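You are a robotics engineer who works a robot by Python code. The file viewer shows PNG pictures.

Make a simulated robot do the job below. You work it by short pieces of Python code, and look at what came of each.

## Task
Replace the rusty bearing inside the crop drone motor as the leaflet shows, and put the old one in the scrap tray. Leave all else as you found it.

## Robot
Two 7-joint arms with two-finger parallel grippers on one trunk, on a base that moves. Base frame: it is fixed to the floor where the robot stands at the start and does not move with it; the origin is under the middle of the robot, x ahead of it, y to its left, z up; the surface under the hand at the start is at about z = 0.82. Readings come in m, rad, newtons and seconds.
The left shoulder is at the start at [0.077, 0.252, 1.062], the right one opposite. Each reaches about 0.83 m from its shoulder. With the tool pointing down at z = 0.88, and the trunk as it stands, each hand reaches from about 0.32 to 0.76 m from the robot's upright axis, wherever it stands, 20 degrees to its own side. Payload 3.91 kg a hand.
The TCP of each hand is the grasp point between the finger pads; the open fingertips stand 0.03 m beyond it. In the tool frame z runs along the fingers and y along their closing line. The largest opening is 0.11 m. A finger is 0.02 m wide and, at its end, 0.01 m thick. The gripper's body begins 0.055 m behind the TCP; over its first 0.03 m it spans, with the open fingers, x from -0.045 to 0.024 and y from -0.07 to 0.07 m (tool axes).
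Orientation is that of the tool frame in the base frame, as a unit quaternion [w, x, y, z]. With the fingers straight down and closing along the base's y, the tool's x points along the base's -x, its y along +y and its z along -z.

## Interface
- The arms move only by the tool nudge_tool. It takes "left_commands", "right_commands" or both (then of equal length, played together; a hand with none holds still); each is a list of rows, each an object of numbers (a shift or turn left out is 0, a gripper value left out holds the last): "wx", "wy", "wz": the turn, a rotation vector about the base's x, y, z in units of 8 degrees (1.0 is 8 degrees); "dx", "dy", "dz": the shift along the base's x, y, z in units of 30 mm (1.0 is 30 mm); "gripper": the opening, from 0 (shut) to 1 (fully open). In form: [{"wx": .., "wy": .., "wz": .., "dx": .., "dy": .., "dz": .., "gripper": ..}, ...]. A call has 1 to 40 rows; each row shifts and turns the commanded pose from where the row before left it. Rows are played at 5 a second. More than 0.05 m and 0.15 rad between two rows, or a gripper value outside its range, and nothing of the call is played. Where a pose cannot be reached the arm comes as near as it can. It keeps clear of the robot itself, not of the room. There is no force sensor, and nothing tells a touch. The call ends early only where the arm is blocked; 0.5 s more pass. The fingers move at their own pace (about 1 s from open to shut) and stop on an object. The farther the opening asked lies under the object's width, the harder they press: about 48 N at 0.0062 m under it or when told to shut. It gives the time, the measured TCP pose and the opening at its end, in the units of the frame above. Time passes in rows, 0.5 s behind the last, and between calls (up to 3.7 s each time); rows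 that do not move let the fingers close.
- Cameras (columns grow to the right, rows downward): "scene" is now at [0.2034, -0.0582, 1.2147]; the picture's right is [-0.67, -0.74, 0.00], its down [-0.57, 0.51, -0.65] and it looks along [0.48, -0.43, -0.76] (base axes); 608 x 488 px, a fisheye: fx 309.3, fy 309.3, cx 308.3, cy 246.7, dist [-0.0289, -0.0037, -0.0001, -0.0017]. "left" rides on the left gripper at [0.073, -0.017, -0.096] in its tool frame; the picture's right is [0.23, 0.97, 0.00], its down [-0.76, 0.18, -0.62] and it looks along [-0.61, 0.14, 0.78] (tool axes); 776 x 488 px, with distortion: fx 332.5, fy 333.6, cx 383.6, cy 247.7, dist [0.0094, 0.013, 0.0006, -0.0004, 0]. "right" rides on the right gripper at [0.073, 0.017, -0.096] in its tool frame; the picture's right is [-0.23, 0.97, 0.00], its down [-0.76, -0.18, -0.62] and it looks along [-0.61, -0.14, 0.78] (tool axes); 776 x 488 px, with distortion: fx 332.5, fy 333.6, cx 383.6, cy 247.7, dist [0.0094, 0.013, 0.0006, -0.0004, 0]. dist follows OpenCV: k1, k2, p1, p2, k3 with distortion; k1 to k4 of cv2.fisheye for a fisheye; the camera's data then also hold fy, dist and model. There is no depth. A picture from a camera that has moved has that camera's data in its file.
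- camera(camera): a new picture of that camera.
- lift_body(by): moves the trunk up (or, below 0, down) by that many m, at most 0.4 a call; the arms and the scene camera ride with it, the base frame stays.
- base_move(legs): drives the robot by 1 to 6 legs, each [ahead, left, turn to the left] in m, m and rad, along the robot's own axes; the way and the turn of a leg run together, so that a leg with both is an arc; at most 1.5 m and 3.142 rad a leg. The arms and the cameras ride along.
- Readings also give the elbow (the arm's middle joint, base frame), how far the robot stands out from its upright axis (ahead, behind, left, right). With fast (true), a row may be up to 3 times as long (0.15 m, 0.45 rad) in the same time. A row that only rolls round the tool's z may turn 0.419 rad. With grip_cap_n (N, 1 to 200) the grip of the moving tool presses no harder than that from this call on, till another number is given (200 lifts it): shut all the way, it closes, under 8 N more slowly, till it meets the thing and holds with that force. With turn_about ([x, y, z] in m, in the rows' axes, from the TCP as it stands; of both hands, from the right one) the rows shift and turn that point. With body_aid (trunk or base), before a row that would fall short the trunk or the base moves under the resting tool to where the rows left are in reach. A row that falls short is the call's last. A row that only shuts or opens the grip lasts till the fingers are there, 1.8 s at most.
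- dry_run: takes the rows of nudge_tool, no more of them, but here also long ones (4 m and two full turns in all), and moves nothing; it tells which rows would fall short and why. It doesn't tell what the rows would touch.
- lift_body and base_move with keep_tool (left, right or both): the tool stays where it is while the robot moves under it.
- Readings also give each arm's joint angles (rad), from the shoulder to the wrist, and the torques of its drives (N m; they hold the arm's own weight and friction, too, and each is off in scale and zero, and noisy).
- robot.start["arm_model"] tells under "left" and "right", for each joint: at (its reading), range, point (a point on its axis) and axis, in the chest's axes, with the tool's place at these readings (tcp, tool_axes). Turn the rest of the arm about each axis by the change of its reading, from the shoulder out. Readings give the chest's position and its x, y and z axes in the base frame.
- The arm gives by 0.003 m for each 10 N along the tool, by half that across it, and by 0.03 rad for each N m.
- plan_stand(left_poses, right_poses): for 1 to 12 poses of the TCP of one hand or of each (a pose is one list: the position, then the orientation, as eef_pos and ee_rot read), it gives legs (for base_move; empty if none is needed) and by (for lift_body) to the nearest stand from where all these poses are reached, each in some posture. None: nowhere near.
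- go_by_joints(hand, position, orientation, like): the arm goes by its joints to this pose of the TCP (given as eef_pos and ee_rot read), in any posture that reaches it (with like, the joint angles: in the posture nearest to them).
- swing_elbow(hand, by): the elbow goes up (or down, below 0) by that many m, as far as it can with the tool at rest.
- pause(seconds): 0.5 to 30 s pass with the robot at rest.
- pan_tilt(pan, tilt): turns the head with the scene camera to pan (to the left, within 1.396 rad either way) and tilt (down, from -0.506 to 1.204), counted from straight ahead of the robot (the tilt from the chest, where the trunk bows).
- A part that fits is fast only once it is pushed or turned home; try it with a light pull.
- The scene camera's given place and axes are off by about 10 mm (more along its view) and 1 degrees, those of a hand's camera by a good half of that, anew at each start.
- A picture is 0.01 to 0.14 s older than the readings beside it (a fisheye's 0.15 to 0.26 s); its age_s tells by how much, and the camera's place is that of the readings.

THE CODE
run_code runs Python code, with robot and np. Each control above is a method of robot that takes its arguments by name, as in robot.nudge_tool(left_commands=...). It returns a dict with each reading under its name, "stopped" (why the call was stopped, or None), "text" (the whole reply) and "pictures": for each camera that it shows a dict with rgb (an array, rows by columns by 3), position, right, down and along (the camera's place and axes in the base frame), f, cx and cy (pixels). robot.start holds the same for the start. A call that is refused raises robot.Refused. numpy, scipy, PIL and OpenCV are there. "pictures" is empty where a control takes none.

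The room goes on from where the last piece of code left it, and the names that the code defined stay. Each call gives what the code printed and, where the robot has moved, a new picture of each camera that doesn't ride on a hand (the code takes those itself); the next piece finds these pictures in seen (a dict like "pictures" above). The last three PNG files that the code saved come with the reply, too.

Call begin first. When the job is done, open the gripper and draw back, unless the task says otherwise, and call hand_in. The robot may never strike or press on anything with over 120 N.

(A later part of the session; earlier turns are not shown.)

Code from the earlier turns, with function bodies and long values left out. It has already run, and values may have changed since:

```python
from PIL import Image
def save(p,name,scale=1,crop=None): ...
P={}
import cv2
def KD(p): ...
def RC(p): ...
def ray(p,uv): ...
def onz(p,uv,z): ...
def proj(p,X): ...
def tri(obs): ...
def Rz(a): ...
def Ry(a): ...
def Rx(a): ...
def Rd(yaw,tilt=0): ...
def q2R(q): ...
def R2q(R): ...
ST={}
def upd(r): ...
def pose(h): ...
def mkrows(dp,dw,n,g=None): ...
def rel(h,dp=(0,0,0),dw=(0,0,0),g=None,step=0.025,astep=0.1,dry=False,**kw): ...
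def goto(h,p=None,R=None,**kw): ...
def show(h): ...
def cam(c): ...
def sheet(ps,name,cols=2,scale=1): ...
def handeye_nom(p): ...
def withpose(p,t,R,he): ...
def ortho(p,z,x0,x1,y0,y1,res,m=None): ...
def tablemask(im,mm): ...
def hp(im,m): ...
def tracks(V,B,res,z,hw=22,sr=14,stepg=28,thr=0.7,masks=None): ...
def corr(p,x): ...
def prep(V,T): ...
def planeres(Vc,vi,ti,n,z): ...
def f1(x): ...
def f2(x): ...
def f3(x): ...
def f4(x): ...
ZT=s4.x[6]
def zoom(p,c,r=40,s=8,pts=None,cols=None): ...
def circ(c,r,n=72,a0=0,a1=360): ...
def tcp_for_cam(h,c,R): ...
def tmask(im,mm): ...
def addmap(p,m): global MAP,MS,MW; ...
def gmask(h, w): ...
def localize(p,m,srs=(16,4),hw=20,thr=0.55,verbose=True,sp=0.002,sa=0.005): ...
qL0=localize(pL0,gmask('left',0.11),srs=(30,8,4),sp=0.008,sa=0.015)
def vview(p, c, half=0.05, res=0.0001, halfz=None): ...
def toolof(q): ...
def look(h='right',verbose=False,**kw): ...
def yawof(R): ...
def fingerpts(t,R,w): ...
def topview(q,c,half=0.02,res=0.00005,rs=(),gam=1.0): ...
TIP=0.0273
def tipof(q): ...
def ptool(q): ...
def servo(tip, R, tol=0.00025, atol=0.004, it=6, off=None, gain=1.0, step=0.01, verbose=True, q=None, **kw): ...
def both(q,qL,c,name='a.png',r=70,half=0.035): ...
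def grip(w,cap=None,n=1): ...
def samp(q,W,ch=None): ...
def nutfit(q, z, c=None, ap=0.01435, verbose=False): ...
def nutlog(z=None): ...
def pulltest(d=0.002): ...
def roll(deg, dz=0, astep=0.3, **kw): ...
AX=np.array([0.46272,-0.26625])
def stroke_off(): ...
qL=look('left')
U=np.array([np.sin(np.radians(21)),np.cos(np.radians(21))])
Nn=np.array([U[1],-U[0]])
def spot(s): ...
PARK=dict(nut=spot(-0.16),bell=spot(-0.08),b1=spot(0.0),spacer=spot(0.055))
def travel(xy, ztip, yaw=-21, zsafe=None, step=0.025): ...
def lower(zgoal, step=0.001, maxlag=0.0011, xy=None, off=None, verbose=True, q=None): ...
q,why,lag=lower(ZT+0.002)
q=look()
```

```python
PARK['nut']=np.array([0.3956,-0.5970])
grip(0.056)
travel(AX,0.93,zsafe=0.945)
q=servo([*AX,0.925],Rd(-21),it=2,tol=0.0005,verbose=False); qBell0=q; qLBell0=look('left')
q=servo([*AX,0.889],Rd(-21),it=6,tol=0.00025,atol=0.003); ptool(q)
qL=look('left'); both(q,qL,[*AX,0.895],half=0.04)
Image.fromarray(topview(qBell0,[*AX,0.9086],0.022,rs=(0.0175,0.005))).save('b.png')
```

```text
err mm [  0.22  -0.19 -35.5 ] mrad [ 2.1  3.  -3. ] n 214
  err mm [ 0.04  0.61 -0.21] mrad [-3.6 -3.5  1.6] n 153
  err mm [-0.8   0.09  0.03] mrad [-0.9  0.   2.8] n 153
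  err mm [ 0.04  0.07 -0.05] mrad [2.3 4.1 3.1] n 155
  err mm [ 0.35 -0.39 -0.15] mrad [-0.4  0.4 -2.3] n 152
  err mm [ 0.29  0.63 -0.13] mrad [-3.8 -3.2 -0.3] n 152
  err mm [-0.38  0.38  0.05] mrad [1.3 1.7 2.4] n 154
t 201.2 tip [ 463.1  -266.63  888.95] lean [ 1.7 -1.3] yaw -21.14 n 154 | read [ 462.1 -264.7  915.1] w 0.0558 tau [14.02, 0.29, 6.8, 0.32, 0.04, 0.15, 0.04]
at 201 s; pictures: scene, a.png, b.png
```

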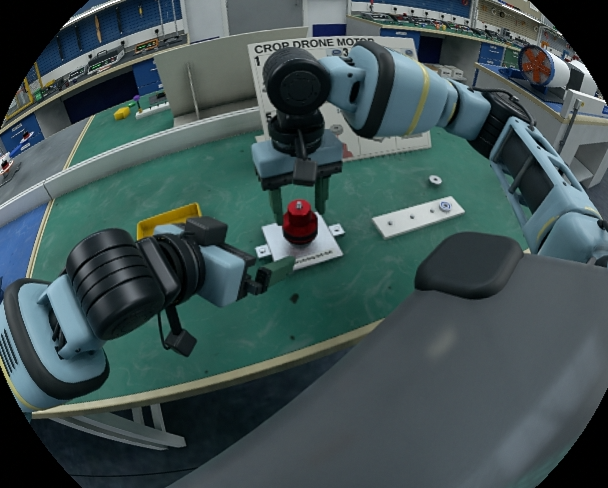

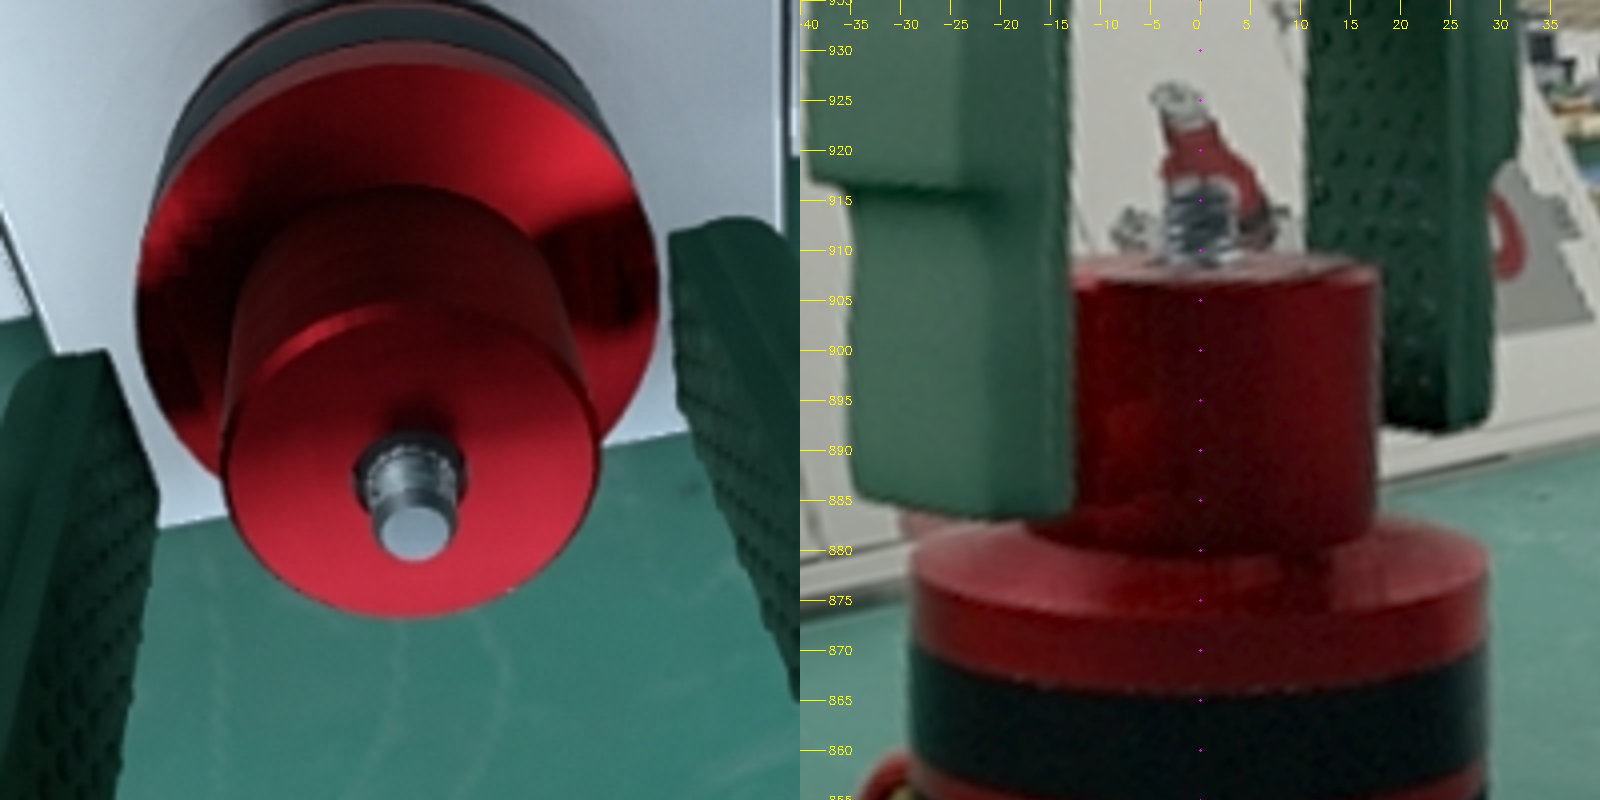

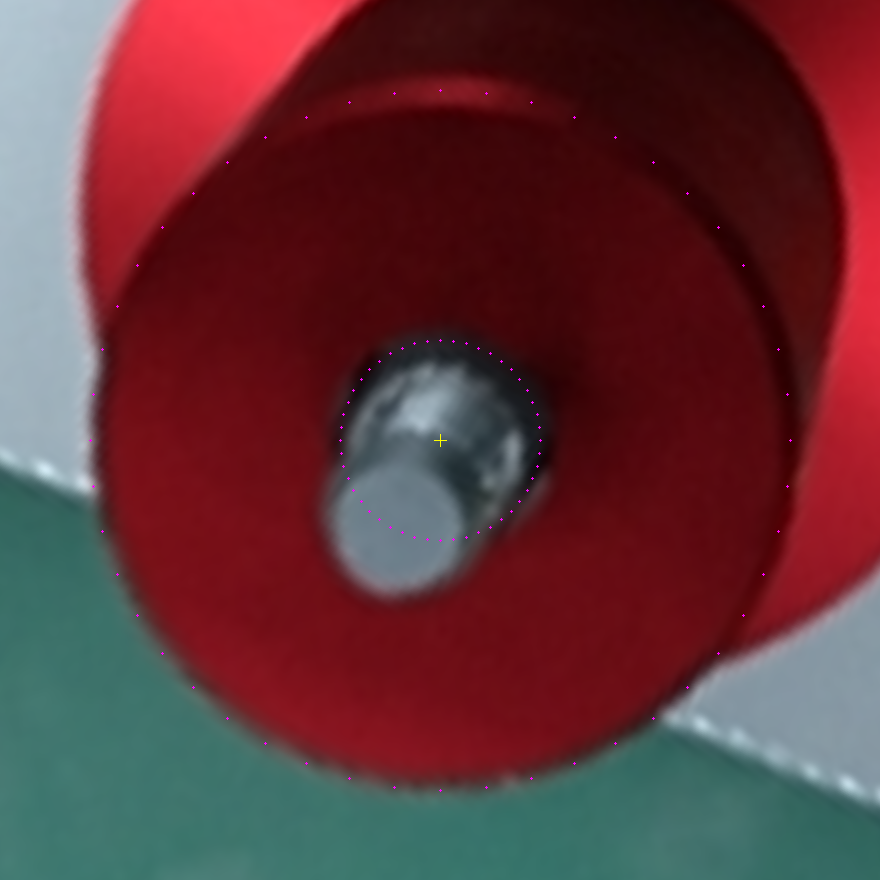

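```python
grip(0.040); grip(0,cap=40); q=look(); ptool(q); qBellG=q; t0=tipof(q)
def raise_(zgoal,xy,steps=(0.002,0.002,0.003,0.003),big=0.005,maxlag=0.006,q=None):
    q=q or look(); z0=tipof(q)[2]; cmd=0; i=0
    while True:
        t=tipof(q); lag=z0+cmd-t[2]
        print('  tip',np.round(t*1000,2),'lag %.2f'%(lag*1000),'lean',np.round(q['tool'][1][:2,2]*1000,1),'w',ST['right_width'],ST['right_joint torques'][:4])
        if t[2]>=zgoal-0.001: return q,'goal'
        if lag>maxlag: return q,'held'
        d=steps[i] if i<len(steps) else big; i+=1
        dp=np.r_[np.clip((np.array(xy)-t[:2])*0.5,-0.0004,0.0004),d]
        r=rel('right',dp,step=0.003); cmd+=d; q=look()
        if r['stopped']: return q,'stopped'
q,why=raise_(0.905,t0[:2],q=q); print(why)
qL=look('left'); both(q,qL,[*AX,0.89],half=0.045)
```

```text
t 202.6 tip [ 463.12 -266.48  888.96] lean [ 3.5 -1.8] yaw -21.14 n 177 | read [ 462.2 -264.6  915.2] w 0.0354 tau [13.13, 0.97, 7.14, 0.14, 0.09, 0.16, -0.01]
  tip [ 463.12 -266.48  888.96] lag 0.00 lean [ 3.5 -1.8] w 0.0354 [13.13, 0.97, 7.14, 0.14]
  tip [ 463.04 -266.52  890.56] lag 0.40 lean [ 3.2 -2. ] w 0.0353 [14.57, 0.39, 7.35, -0.17]
  tip [ 463.02 -266.52  892.54] lag 0.42 lean [ 3.4 -1.7] w 0.0353 [14.15, -0.14, 7.76, 0.05]
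  tip [ 462.49 -265.91  895.42] lag 0.54 lean [ 3.5 -2.1] w 0.0353 [14.67, 0.36, 7.55, -0.19]
  tip [ 463.14 -266.71  898.7 ] lag 0.27 lean [ 3.4 -2. ] w 0.0353 [14.51, 0.6, 7.12, 0.42]
  tip [ 463.83 -265.91  903.  ] lag 0.96 lean [ 3.2 -2.2] w 0.0353 [14.6, 0.44, 7.57, -0.25]
  tip [ 462.62 -266.06  908.08] lag 0.88 lean [ 3.  -1.3] w 0.0353 [14.15, -0.02, 7.47, 0.0]
goal
at 207 s; pictures: scene, a.png
```

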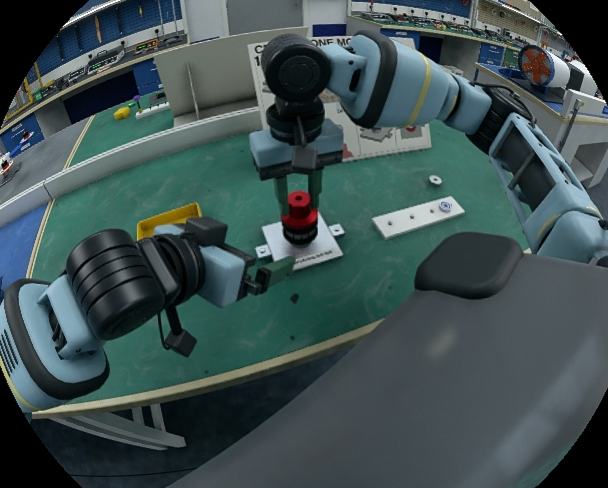

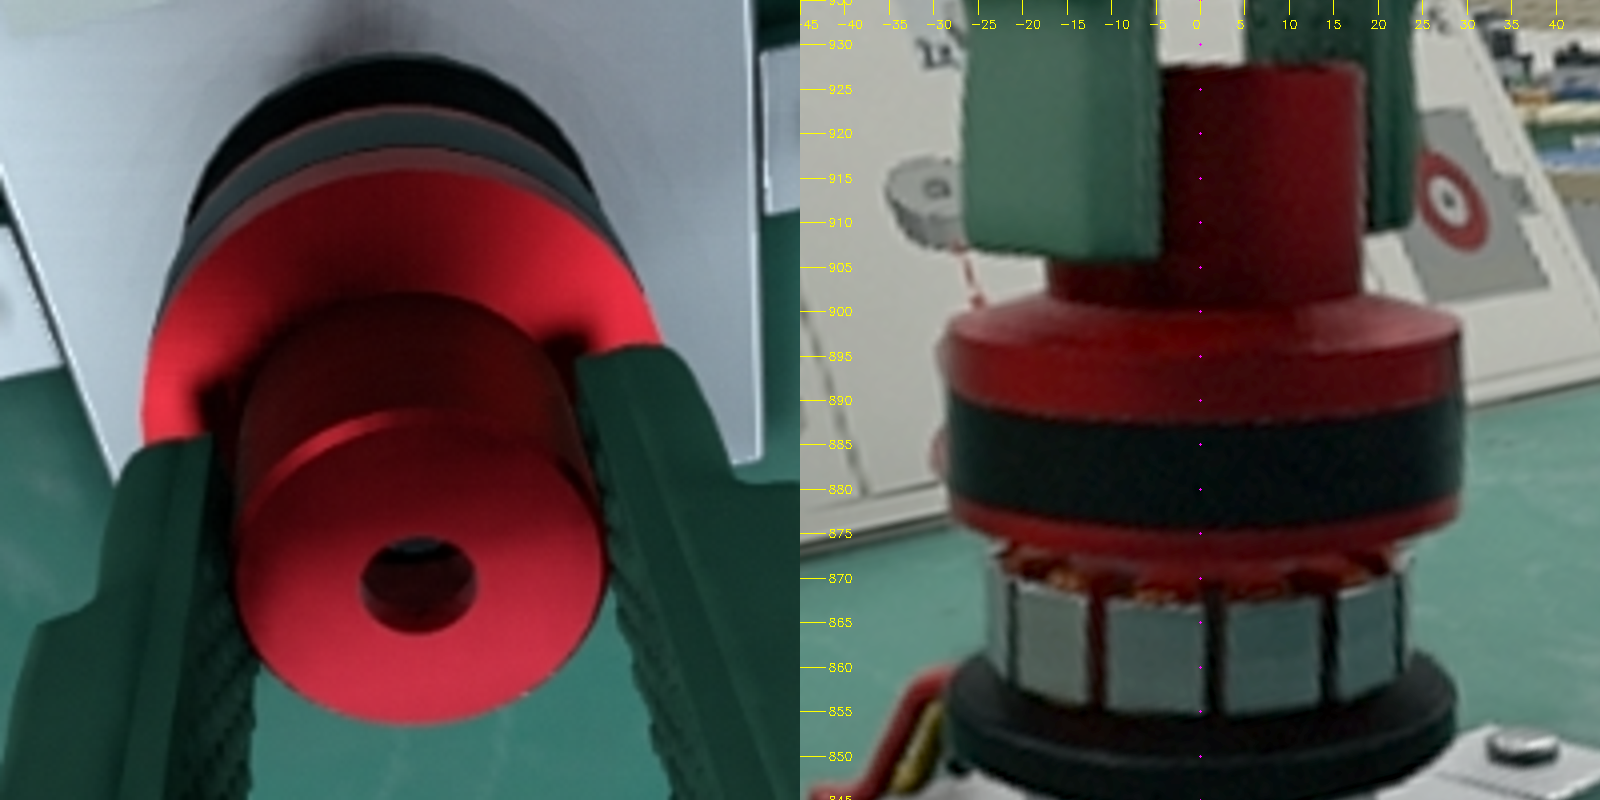

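```python
q,why=raise_(0.962,t0[:2],steps=(),big=0.008,q=q); print(why)
qL=look('left'); qBellUp=q
Image.fromarray(vview(qL,[*AX,0.905],0.04,0.0001,0.055)).save('a.png'); save(q,'b.png',1.5)
```

```text
tip [ 462.62 -266.06  908.08] lag 0.00 lean [ 3.  -1.3] w 0.0353 [14.15, -0.02, 7.47, 0.0]
  tip [ 463.02 -267.02  916.73] lag -0.65 lean [ 3.6 -2.3] w 0.0353 [13.96, -0.08, 7.47, 0.09]
  tip [ 463.48 -265.56  924.81] lag -0.73 lean [ 3.3 -1.4] w 0.0353 [14.64, 0.36, 7.27, -0.27]
  tip [ 462.79 -266.32  933.35] lag -1.27 lean [ 3.1 -2.2] w 0.0353 [14.39, 0.02, 7.18, -0.78]
  tip [ 463.24 -266.13  940.93] lag -0.85 lean [ 3.  -1.6] w 0.0353 [14.68, -0.65, 6.83, -0.79]
  tip [ 463.15 -266.35  949.5 ] lag -1.42 lean [ 3.  -1.6] w 0.0353 [14.79, -0.31, 7.18, -0.69]
  tip [ 463.31 -266.51  957.09] lag -1.01 lean [ 3.1 -1.4] w 0.0353 [14.2, -1.15, 7.13, -0.39]
  tip [ 462.99 -266.65  964.97] lag -0.88 lean [ 3.3 -1.9] w 0.0353 [14.86, -1.22, 7.22, -1.19]
goal
at 213 s; pictures: scene, a.png, b.png
```

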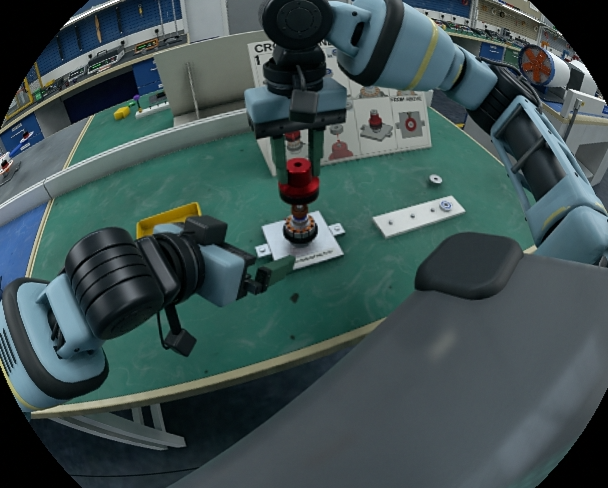

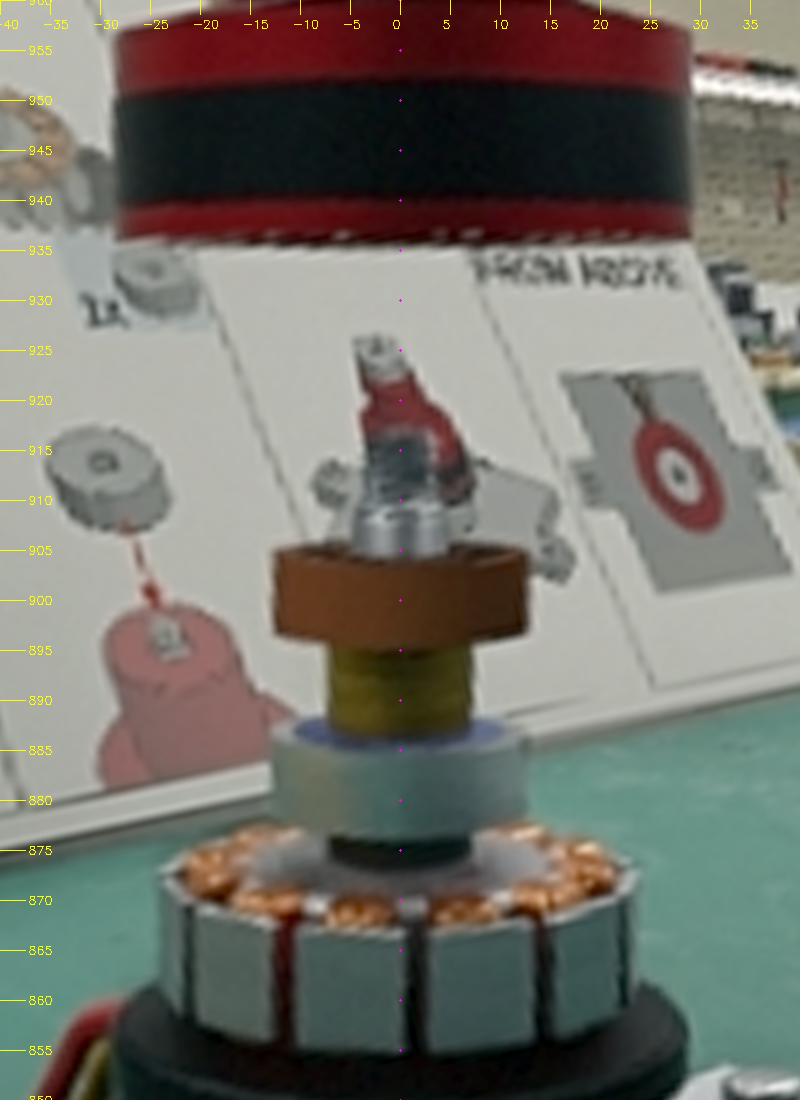

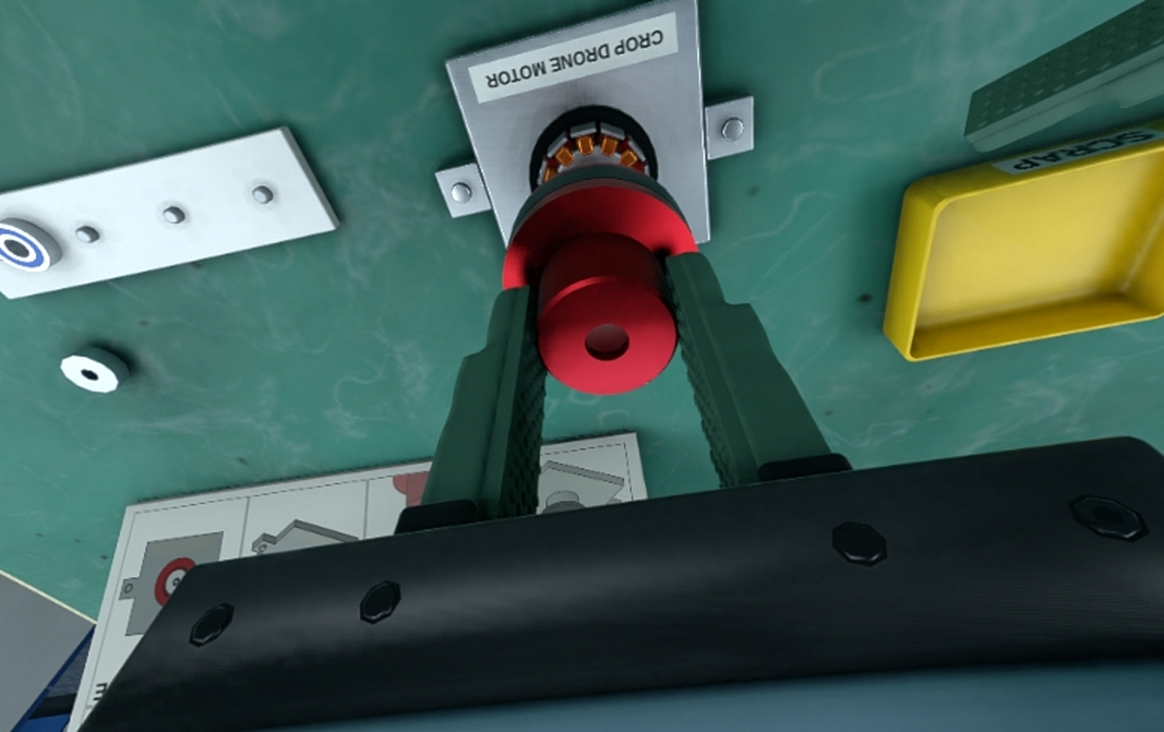

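```python
qLstack=qL
PARK['bell']=spot(-0.02)
travel(PARK['bell'],ZT+0.0293+0.012,zsafe=0.965)
q=servo([*PARK['bell'],ZT+0.0293+0.004],Rd(-21),it=2,tol=0.0006,atol=0.004); ptool(q)
q,why,lag=lower(ZT+0.0293-0.0015,maxlag=0.0009,q=q); print(why)
if why=='touch': rel('right',[0,0,lag*0.7])
qBellP0=look(); ptool(qBellP0)
grip(0.040); grip(0.056); q=look(); ptool(q); qBellP=q
rel('right',[0,0,0.05],step=0.015); q=look(); qBellP2=q; save(q,'a.png',1.5)
```

```text
err mm [-0.54  0.24 -6.42] mrad [-2.3  2.5  1.3] n 175
  err mm [ 0.21 -0.48 -0.54] mrad [-2.9  2.   0.8] n 153
t 218.0 tip [ 446.64 -466.07  857.04] lean [1.9 2.9] yaw -21.04 n 153 | read [ 446.9 -467.2  883. ] w 0.0353 tau [9.72, 3.05, 7.56, 0.37, -0.03, 0.27, -0.08]
  tip [ 446.64 -466.07  857.04] lag 0.00 lean [1.9 2.9] w 0.0353 [9.72, 3.05, 7.56, 0.37]
  tip [ 446.72 -466.35  856.92] lag 0.88 lean [2.1 2.9] w 0.0353 [9.83, 2.65, 7.12, 0.62]
  tip [ 446.81 -466.3   855.39] lag 0.35 lean [2. 3.] w 0.0353 [10.07, 2.86, 7.43, 0.41]
  tip [ 446.92 -466.38  854.25] lag 0.21 lean [2.4 2.9] w 0.0353 [9.97, 2.89, 7.67, 0.82]
  tip [ 446.85 -466.39  853.84] lag 0.80 lean [2.5 2.8] w 0.0353 [9.99, 2.57, 7.31, -0.04]
  tip [ 446.49 -465.83  852.61] lag 0.57 lean [2.3 2.9] w 0.0353 [10.24, 2.82, 7.41, 0.57]
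  tip [ 446.19 -465.76  852.19] lag 1.15 lean [2.7 2.7] w 0.0353 [8.76, 2.8, 7.03, 0.52]
touch
t 220.8 tip [ 446.12 -465.7   852.15] lean [4.4 1.6] yaw -21.07 n 134 | read [ 447.4 -465.1  878.1] w 0.0353 tau [10.33, 2.87, 7.7, 0.4, 0.19, -0.08, -0.02]
t 222.0 tip [ 446.11 -465.78  852.11] lean [-2.8 -4.1] yaw -21.07 n 109 | read [ 447.5 -465.   878.1] w 0.0564 tau [10.12, 2.84, 7.19, 0.3, 0.1, 0.13, -0.07]
at 223 s; pictures: scene, a.png
```

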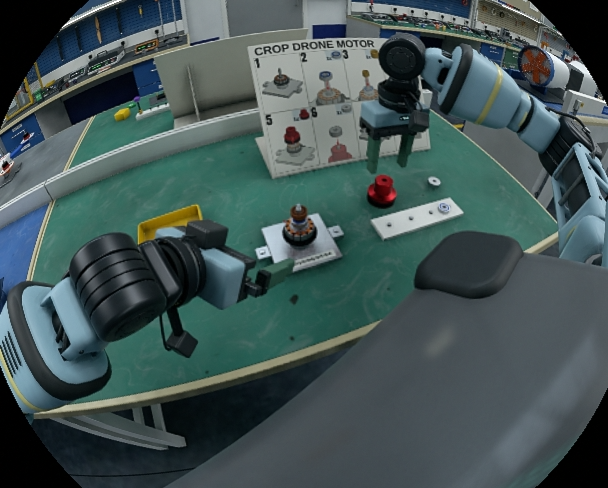

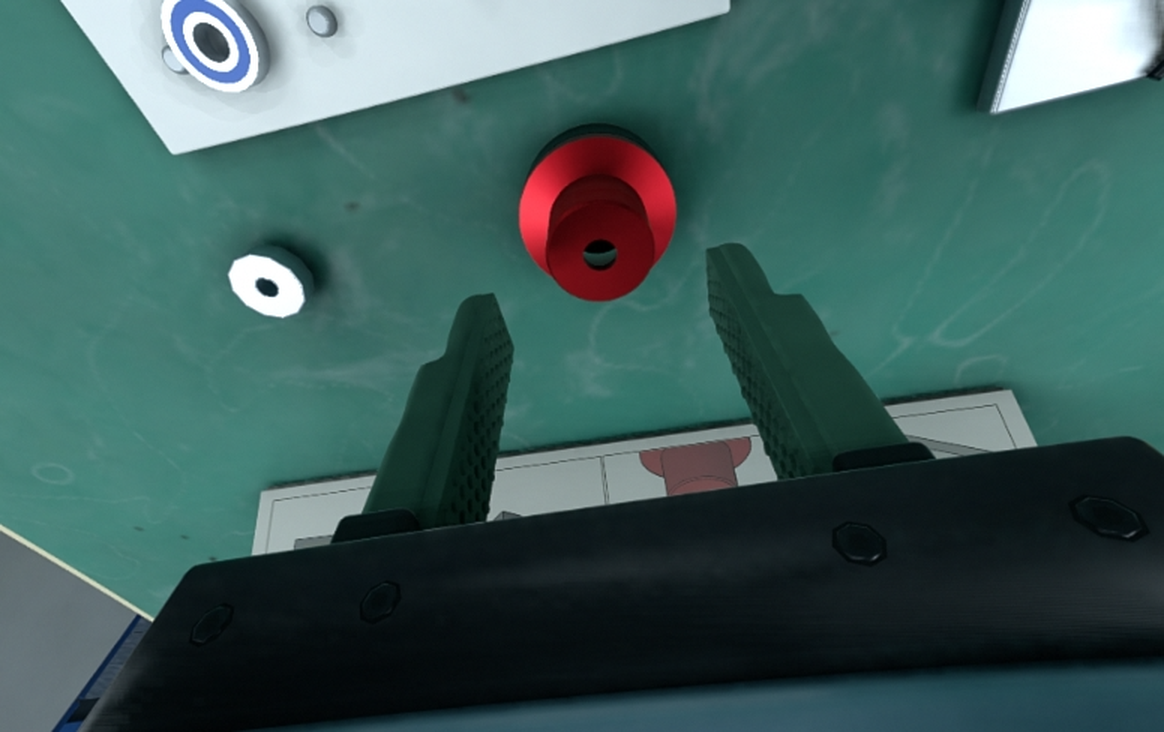

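```python
grip(0.042)
travel(AX,0.93,yaw=-66,zsafe=0.94)
q=servo([*AX,0.922],Rd(-66),it=2,tol=0.0005,verbose=False); qS1=q
q=servo([*AX,0.8955],Rd(-66),it=5,tol=0.0003,atol=0.003); ptool(q); qS2=q
qL=look('left'); both(q,qL,[*AX,0.90],half=0.03)
sheet([topview(x,[*AX,0.917],0.01,0.000025,rs=(0.0033,)) for x in (qS1,qS2)]+[topview(x,[*AX,0.905],0.02,rs=(0.013,0.005)) for x in (qS1,qS2)],'b.png',2,0.8)
```

```text
err mm [  0.67  -0.48 -26.59] mrad [-2.2  0.5 -2. ] n 299
  err mm [ 0.33  0.01 -0.22] mrad [-1.5  0.4 -3. ] n 249
  err mm [-0.26 -0.62  0.28] mrad [-2.1  1.  -2.6] n 250
  err mm [-0.6   0.56  0.41] mrad [ 3.3 -4.2  6. ] n 246
  err mm [ 0.12 -0.09  0.41] mrad [-1.  -0.1 -1.3] n 244
  err mm [ 0.29  0.11 -0.32] mrad [-2.2  0.6 -1.8] n 250
t 231.8 tip [ 462.43 -266.36  895.82] lean [0.6 2.2] yaw -65.9 n 250 | read [ 461.8 -265.7  923. ] w 0.0419 tau [13.73, 0.43, 7.14, 0.18, 0.13, 0.16, 0.06]
at 232 s; pictures: scene, a.png, b.png
```

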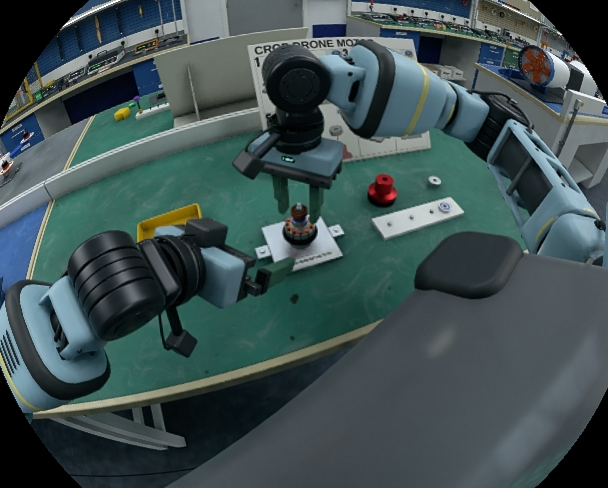

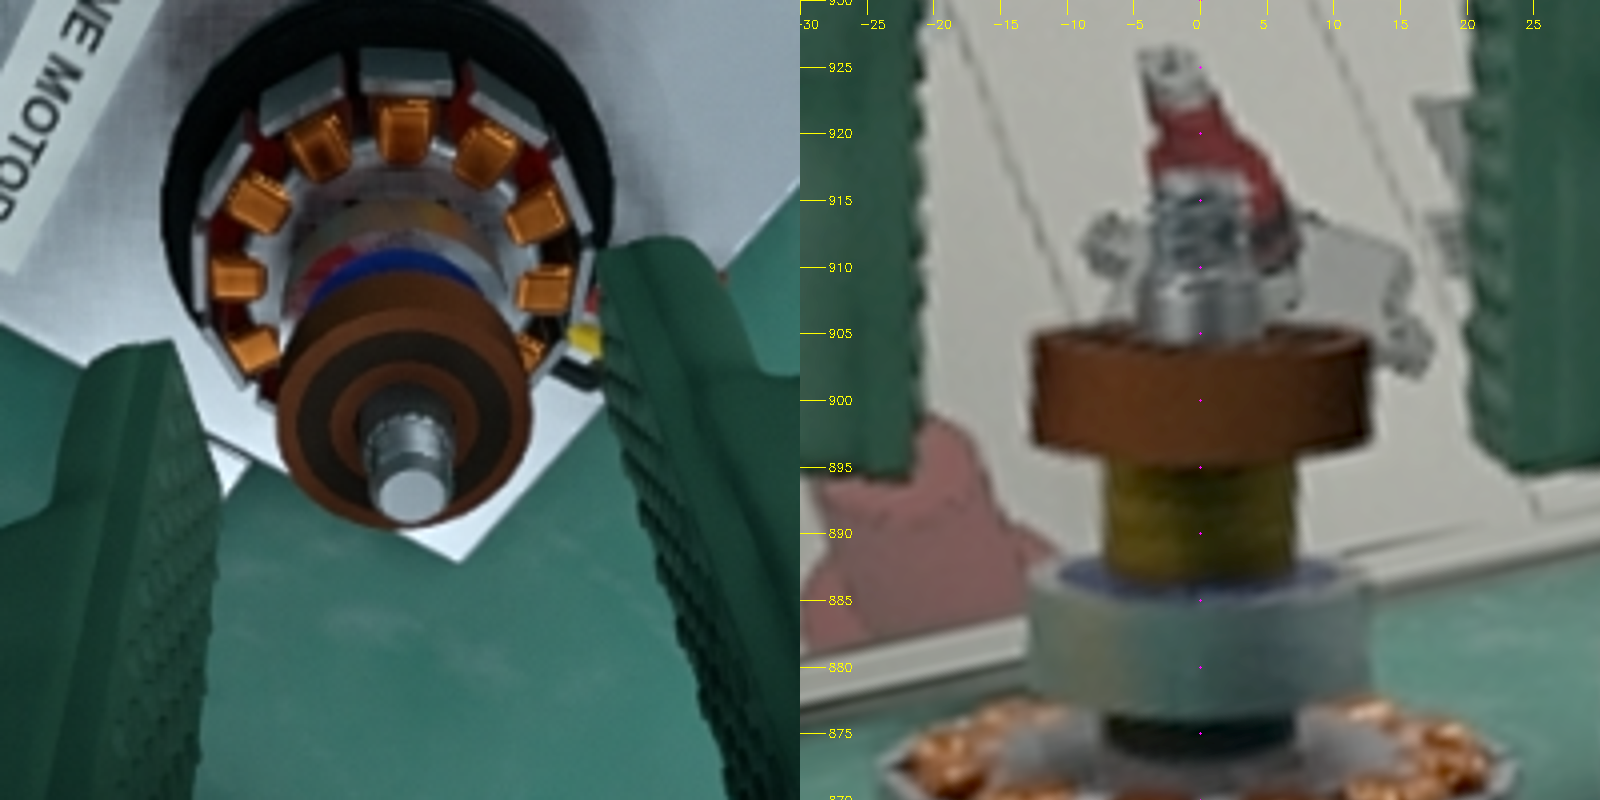

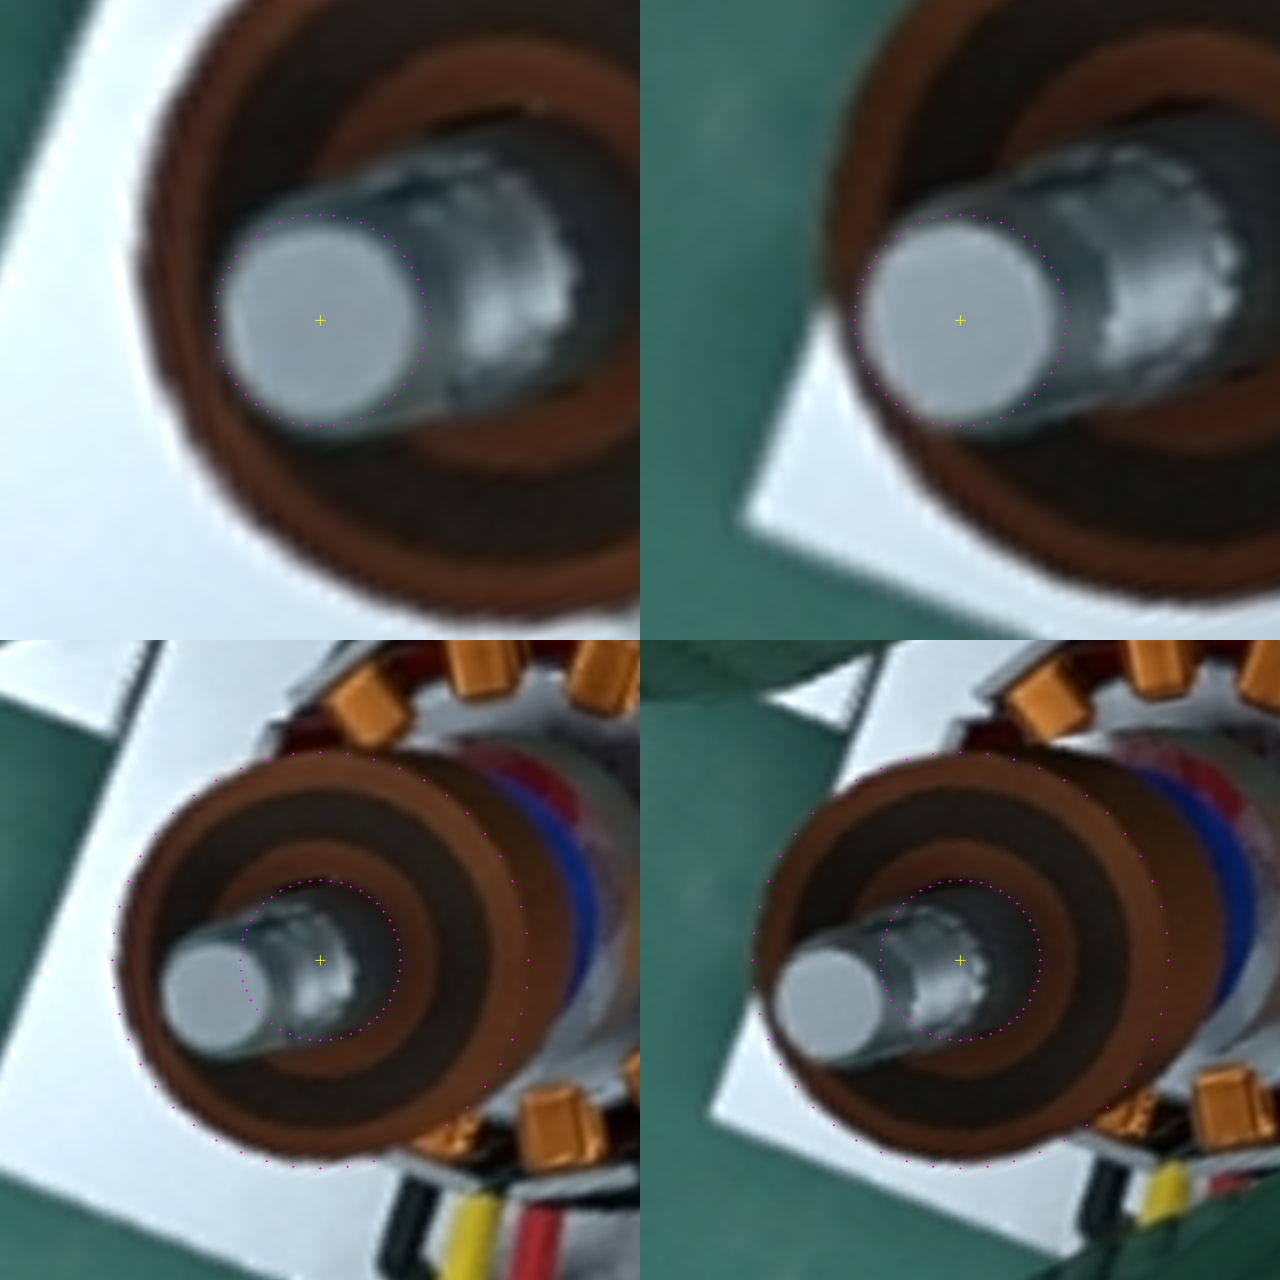

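```python
grip(0.031); grip(0,cap=25); q=look(); ptool(q); qOldG=q; t0=tipof(q)
q,why=raise_(0.93,AX,steps=(0.002,0.002,0.003,0.003,0.003,0.003),big=0.006,q=q,maxlag=0.005); print(why)
qL=look('left'); both(q,qL,[*AX,0.91],half=0.035); qOldUp=q
print(tri([(qL0,(491,135)),(P['scene'],(207,246))]))
im,_=ortho(qL0,ZT+0.028,0.50,0.72,-0.22,0.0,0.00025); Image.fromarray(im).save('b.png')
im,_=ortho(qBellUp,ZT+0.028,0.50,0.72,-0.22,0.0,0.00025); Image.fromarray(im).save('c.png')
```

```text
t 233.3 tip [ 462.55 -266.31  896.06] lean [0.3 2.6] yaw -65.91 n 256 | read [ 461.9 -265.7  923. ] w 0.0243 tau [13.26, 0.98, 7.09, 0.08, 0.08, 0.2, -0.07]
  tip [ 462.55 -266.31  896.06] lag 0.00 lean [0.3 2.6] w 0.0243 [13.26, 0.98, 7.09, 0.08]
  tip [ 462.49 -266.38  897.47] lag 0.60 lean [-0.1  2.5] w 0.0241 [14.39, 0.47, 7.56, 0.19]
  tip [ 462.46 -266.39  899.53] lag 0.54 lean [0.2 2.4] w 0.0241 [13.88, 0.26, 6.88, -0.28]
  tip [ 463.21 -266.28  902.4 ] lag 0.67 lean [-0.   2.2] w 0.0241 [14.14, 0.99, 7.62, -0.14]
  tip [ 463.36 -266.49  905.73] lag 0.33 lean [0.4 2.5] w 0.0241 [14.12, 0.45, 6.78, -0.2]
  tip [ 462.72 -265.9   908.22] lag 0.84 lean [1.  2.3] w 0.0241 [14.11, 0.4, 7.09, -0.22]
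  tip [ 463.05 -266.23  911.17] lag 0.90 lean [0.9 2.9] w 0.0241 [14.27, 0.1, 6.73, 0.09]
  tip [ 462.47 -266.69  917.27] lag 0.79 lean [0.1 2.3] w 0.0241 [14.08, 0.28, 7.4, 0.23]
  tip [ 463.01 -265.87  923.7 ] lag 0.36 lean [0.4 1.8] w 0.0241 [13.94, 1.0, 7.09, 0.19]
  tip [ 462.4  -265.97  929.41] lag 0.66 lean [1.1 2.7] w 0.0241 [13.72, -0.1, 7.02, -0.11]
goal
(array([ 0.5874, -0.154 ,  0.7976]), [array([0.2, 4. ]), array([-0.,  2.])])
at 240 s; pictures: scene, a.png, b.png, c.png
```

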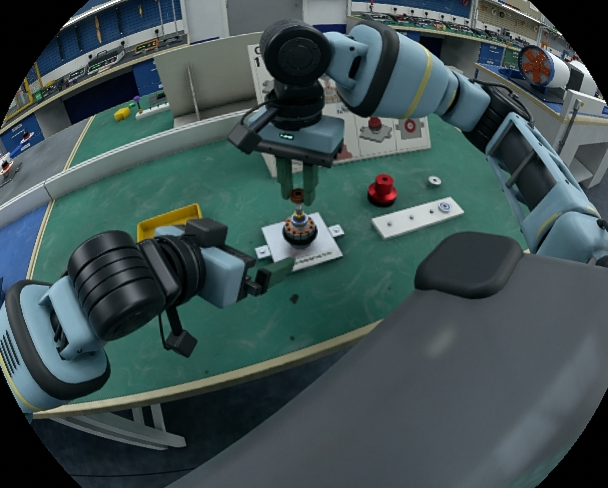

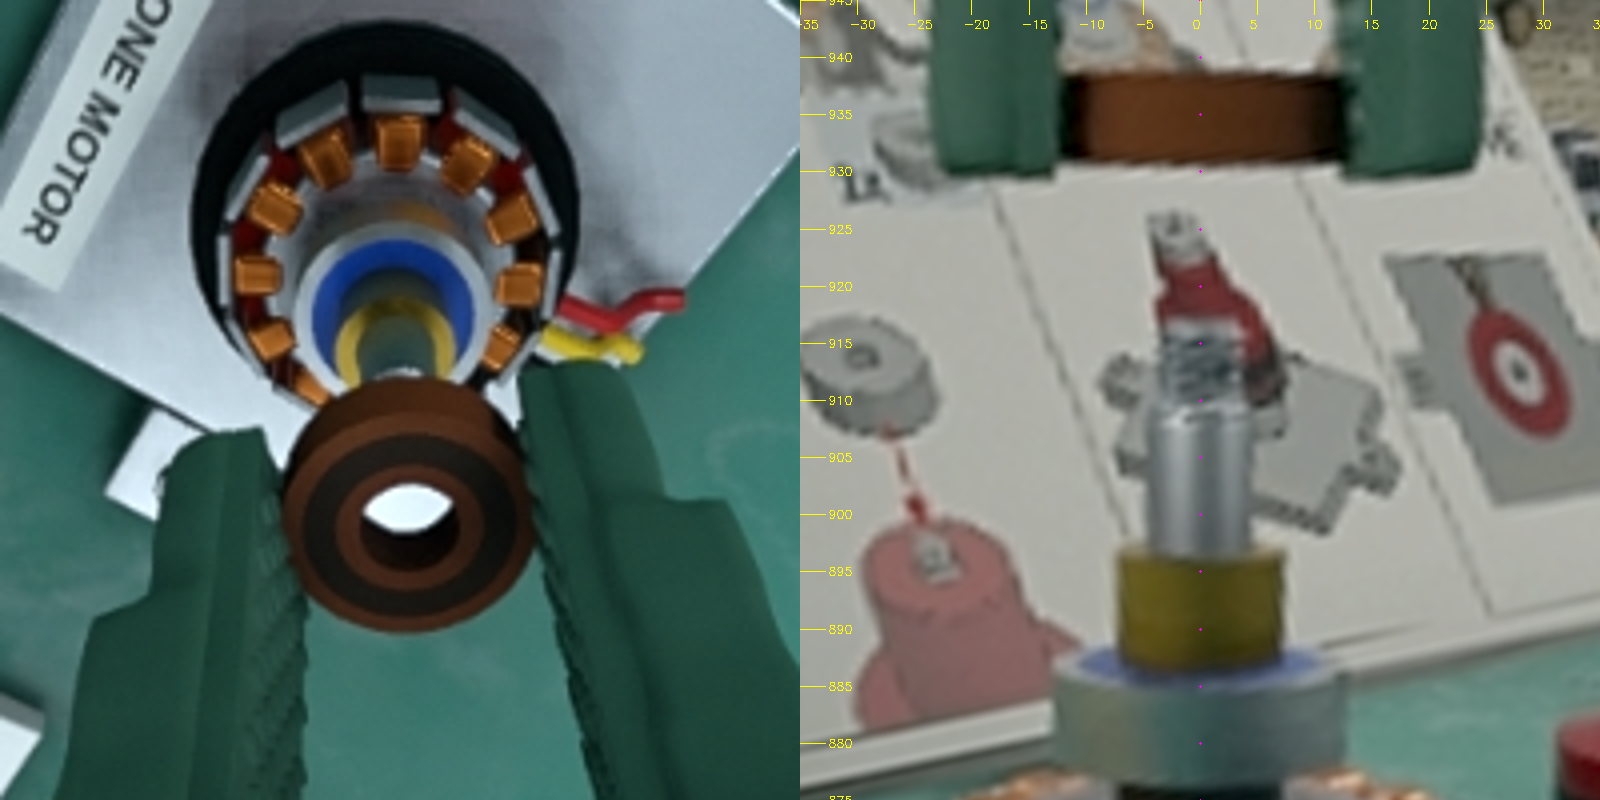

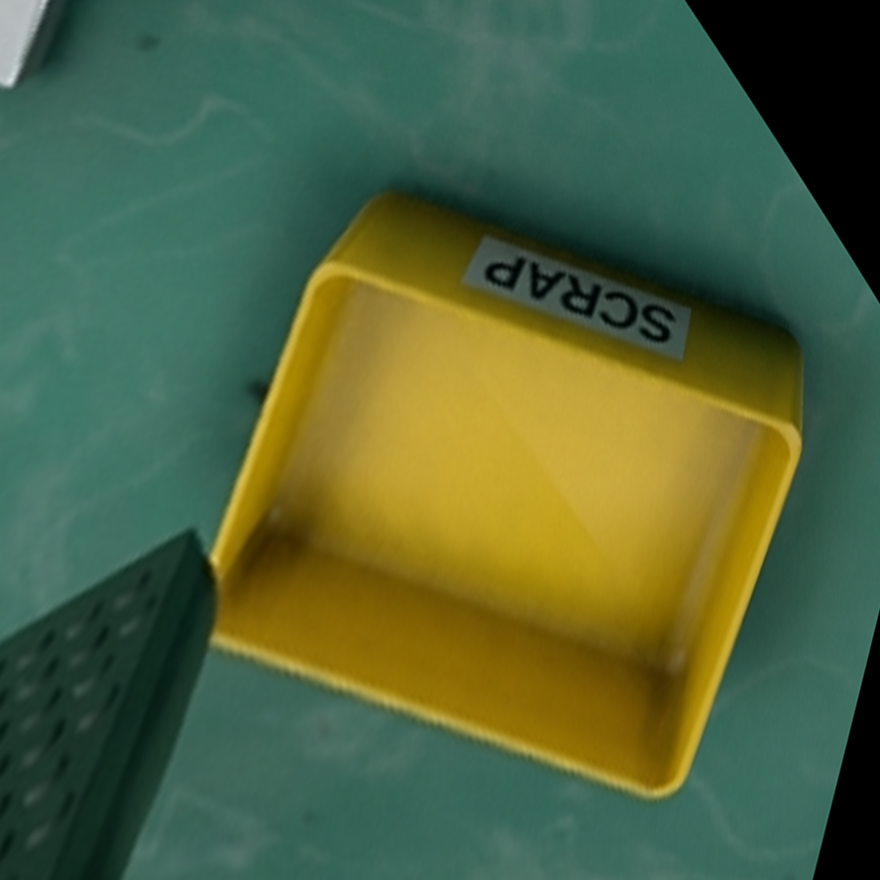

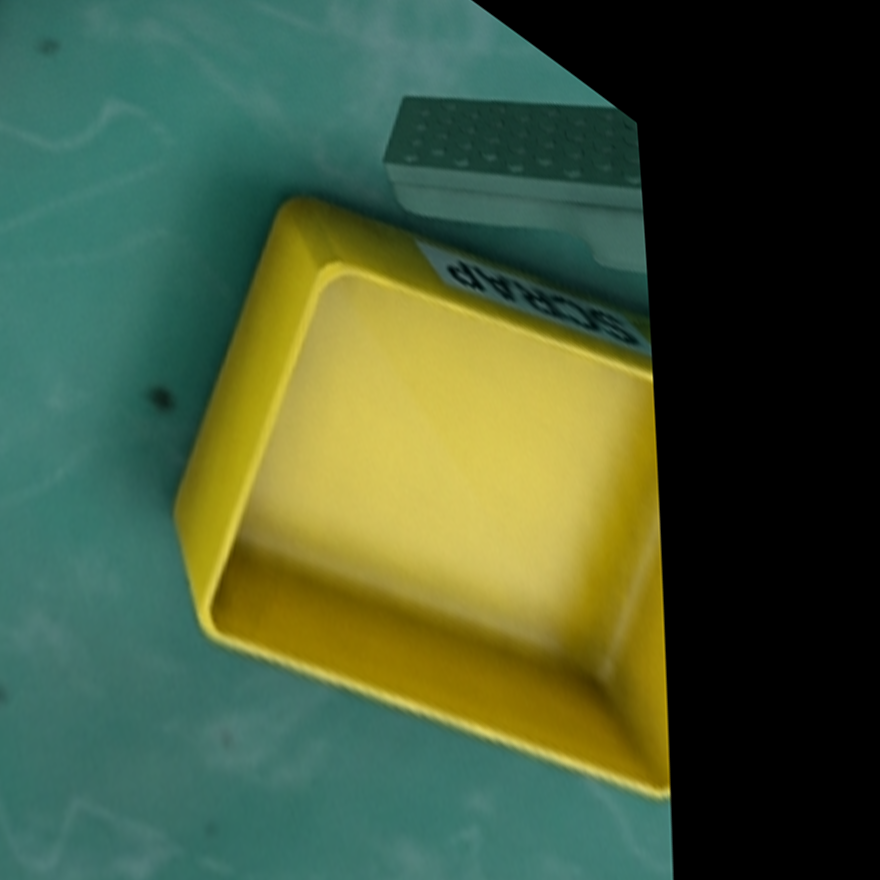

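```python
plSide,RLside=pose('left')
goto('left',plSide+np.array([-0.05,0.12,0.02])); show('left')
TR=np.array([0.630,-0.100])
rel('right',[0,0,0.015])
p,R=pose('right'); goto('right',[TR[0],TR[1],p[2]],Rd(-21),dry=True)
r=travel(TR,0.875,zsafe=0.944); show('right')
q=look(verbose=True); ptool(q); save(q,'a.png',1.5)
```

```text
left t 241.7 p [ 0.388  -0.0263  0.9435] z [ 0.2708 -0.74   -0.6157] yaw -70.11 w 0.11 q [1.829, 0.588, -1.281, 2.384, 1.004, -1.049, 0.59] tau [13.83, 0.81, 6.47, 1.77, -0.38, 0.34, 0.03]
every row is in reach
right t 245.9 p [ 0.63   -0.1015  0.9003] z [-0.002   0.0004 -1.    ] yaw -21.09 w 0.0241 q [2.089, 0.262, -1.417, 1.115, 1.475, -1.684, 1.211] tau [20.5, 0.12, 6.37, 1.39, 0.09, 0.23, -0.06]
loc n 137 med px 0.1 d mm [-0.77 -1.16  0.07] rot mrad [ 2.9 -0.5 -2.4] sd [0.07 0.1  0.08 0.4  0.29 0.25]
t 245.9 tip [ 629.56 -101.78  874.99] lean [-4.3  0.5] yaw -21.02 n 137 | read [ 630.  -101.5  900.3] w 0.0241 tau [20.5, 0.12, 6.37, 1.39, 0.09, 0.23, -0.06]
at 246 s; pictures: scene, a.png
```

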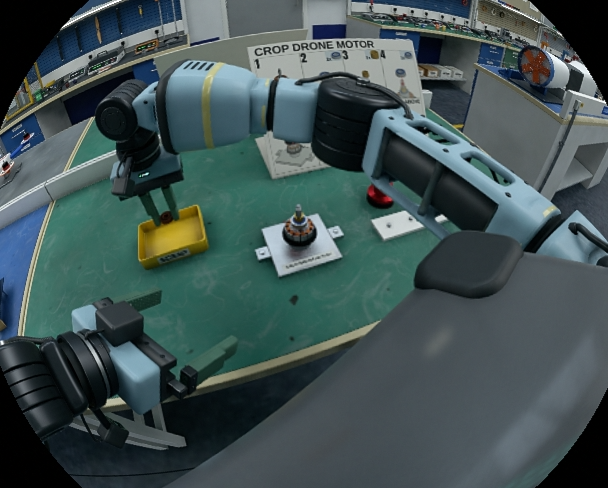

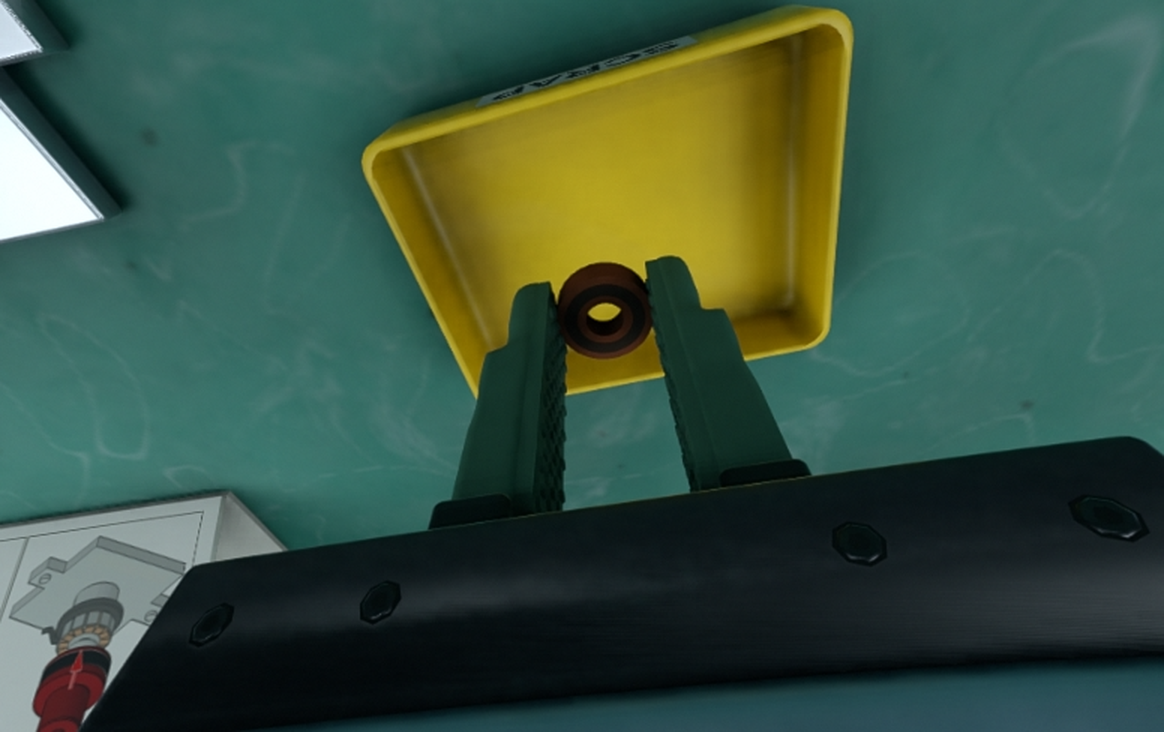

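```python
addmap(q,gmask('right',0.03))
rel('right',[0,0,-0.041],step=0.012); q=look(verbose=True); ptool(q)
q,why,lag=lower(ZT+0.0025,step=0.0015,maxlag=0.0014,q=q); print(why)
if why=='touch': rel('right',[0,0,lag+0.0003])
grip(0.030); grip(0.040); rel('right',[0,0,0.06],step=0.015); q=look(); ptool(q); save(q,'a.png',1.5)
```

```text
loc n 93 med px 0.09 d mm [ 0.14 -1.61  0.72] rot mrad [ 4.2 -1.8 -0.1] sd [0.08 0.07 0.02 0.45 0.31 0.13]
t 247.0 tip [ 629.24 -102.17  834.15] lean [-4.4  0.7] yaw -21.08 n 93 | read [ 628.7 -102.1  860.3] w 0.0241 tau [20.36, -0.13, 6.83, 0.61, 0.03, 0.24, -0.03]
  tip [ 629.24 -102.17  834.15] lag 0.00 lean [-4.4  0.7] w 0.0241 [20.36, -0.13, 6.83, 0.61]
  tip [ 629.2  -102.15  833.37] lag 0.72 lean [-3.  1.] w 0.0241 [19.96, -0.33, 6.06, 1.18]
  tip [ 629.21 -102.09  832.27] lag 1.11 lean [-3.4  1.1] w 0.0241 [20.64, -0.06, 6.33, 1.03]
  tip [ 629.14 -102.15  829.82] lag 0.17 lean [-3.6  0.9] w 0.0241 [20.17, 0.0, 6.73, 0.86]
  tip [ 629.16 -102.13  828.65] lag 0.50 lean [-2.9  0.8] w 0.0241 [20.34, 0.21, 5.79, 1.11]
  tip [ 629.22 -102.13  827.82] lag 1.17 lean [-3.2  1. ] w 0.0241 [19.5, 0.44, 6.61, 1.61]
  tip [ 629.16 -102.11  827.81] lag 2.65 lean [-2.1  1.2] w 0.0241 [17.55, -0.6, 5.45, 0.36]
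touch
t 252.6 tip [ 628.39 -101.73  887.93] lean [-2.3  1.6] yaw -21.06 n 164 | read [628.1 -99.9 914.2] w 0.0407 tau [21.29, 0.48, 6.44, 0.75, 0.21, 0.22, -0.02]
at 253 s; pictures: scene, a.png
```

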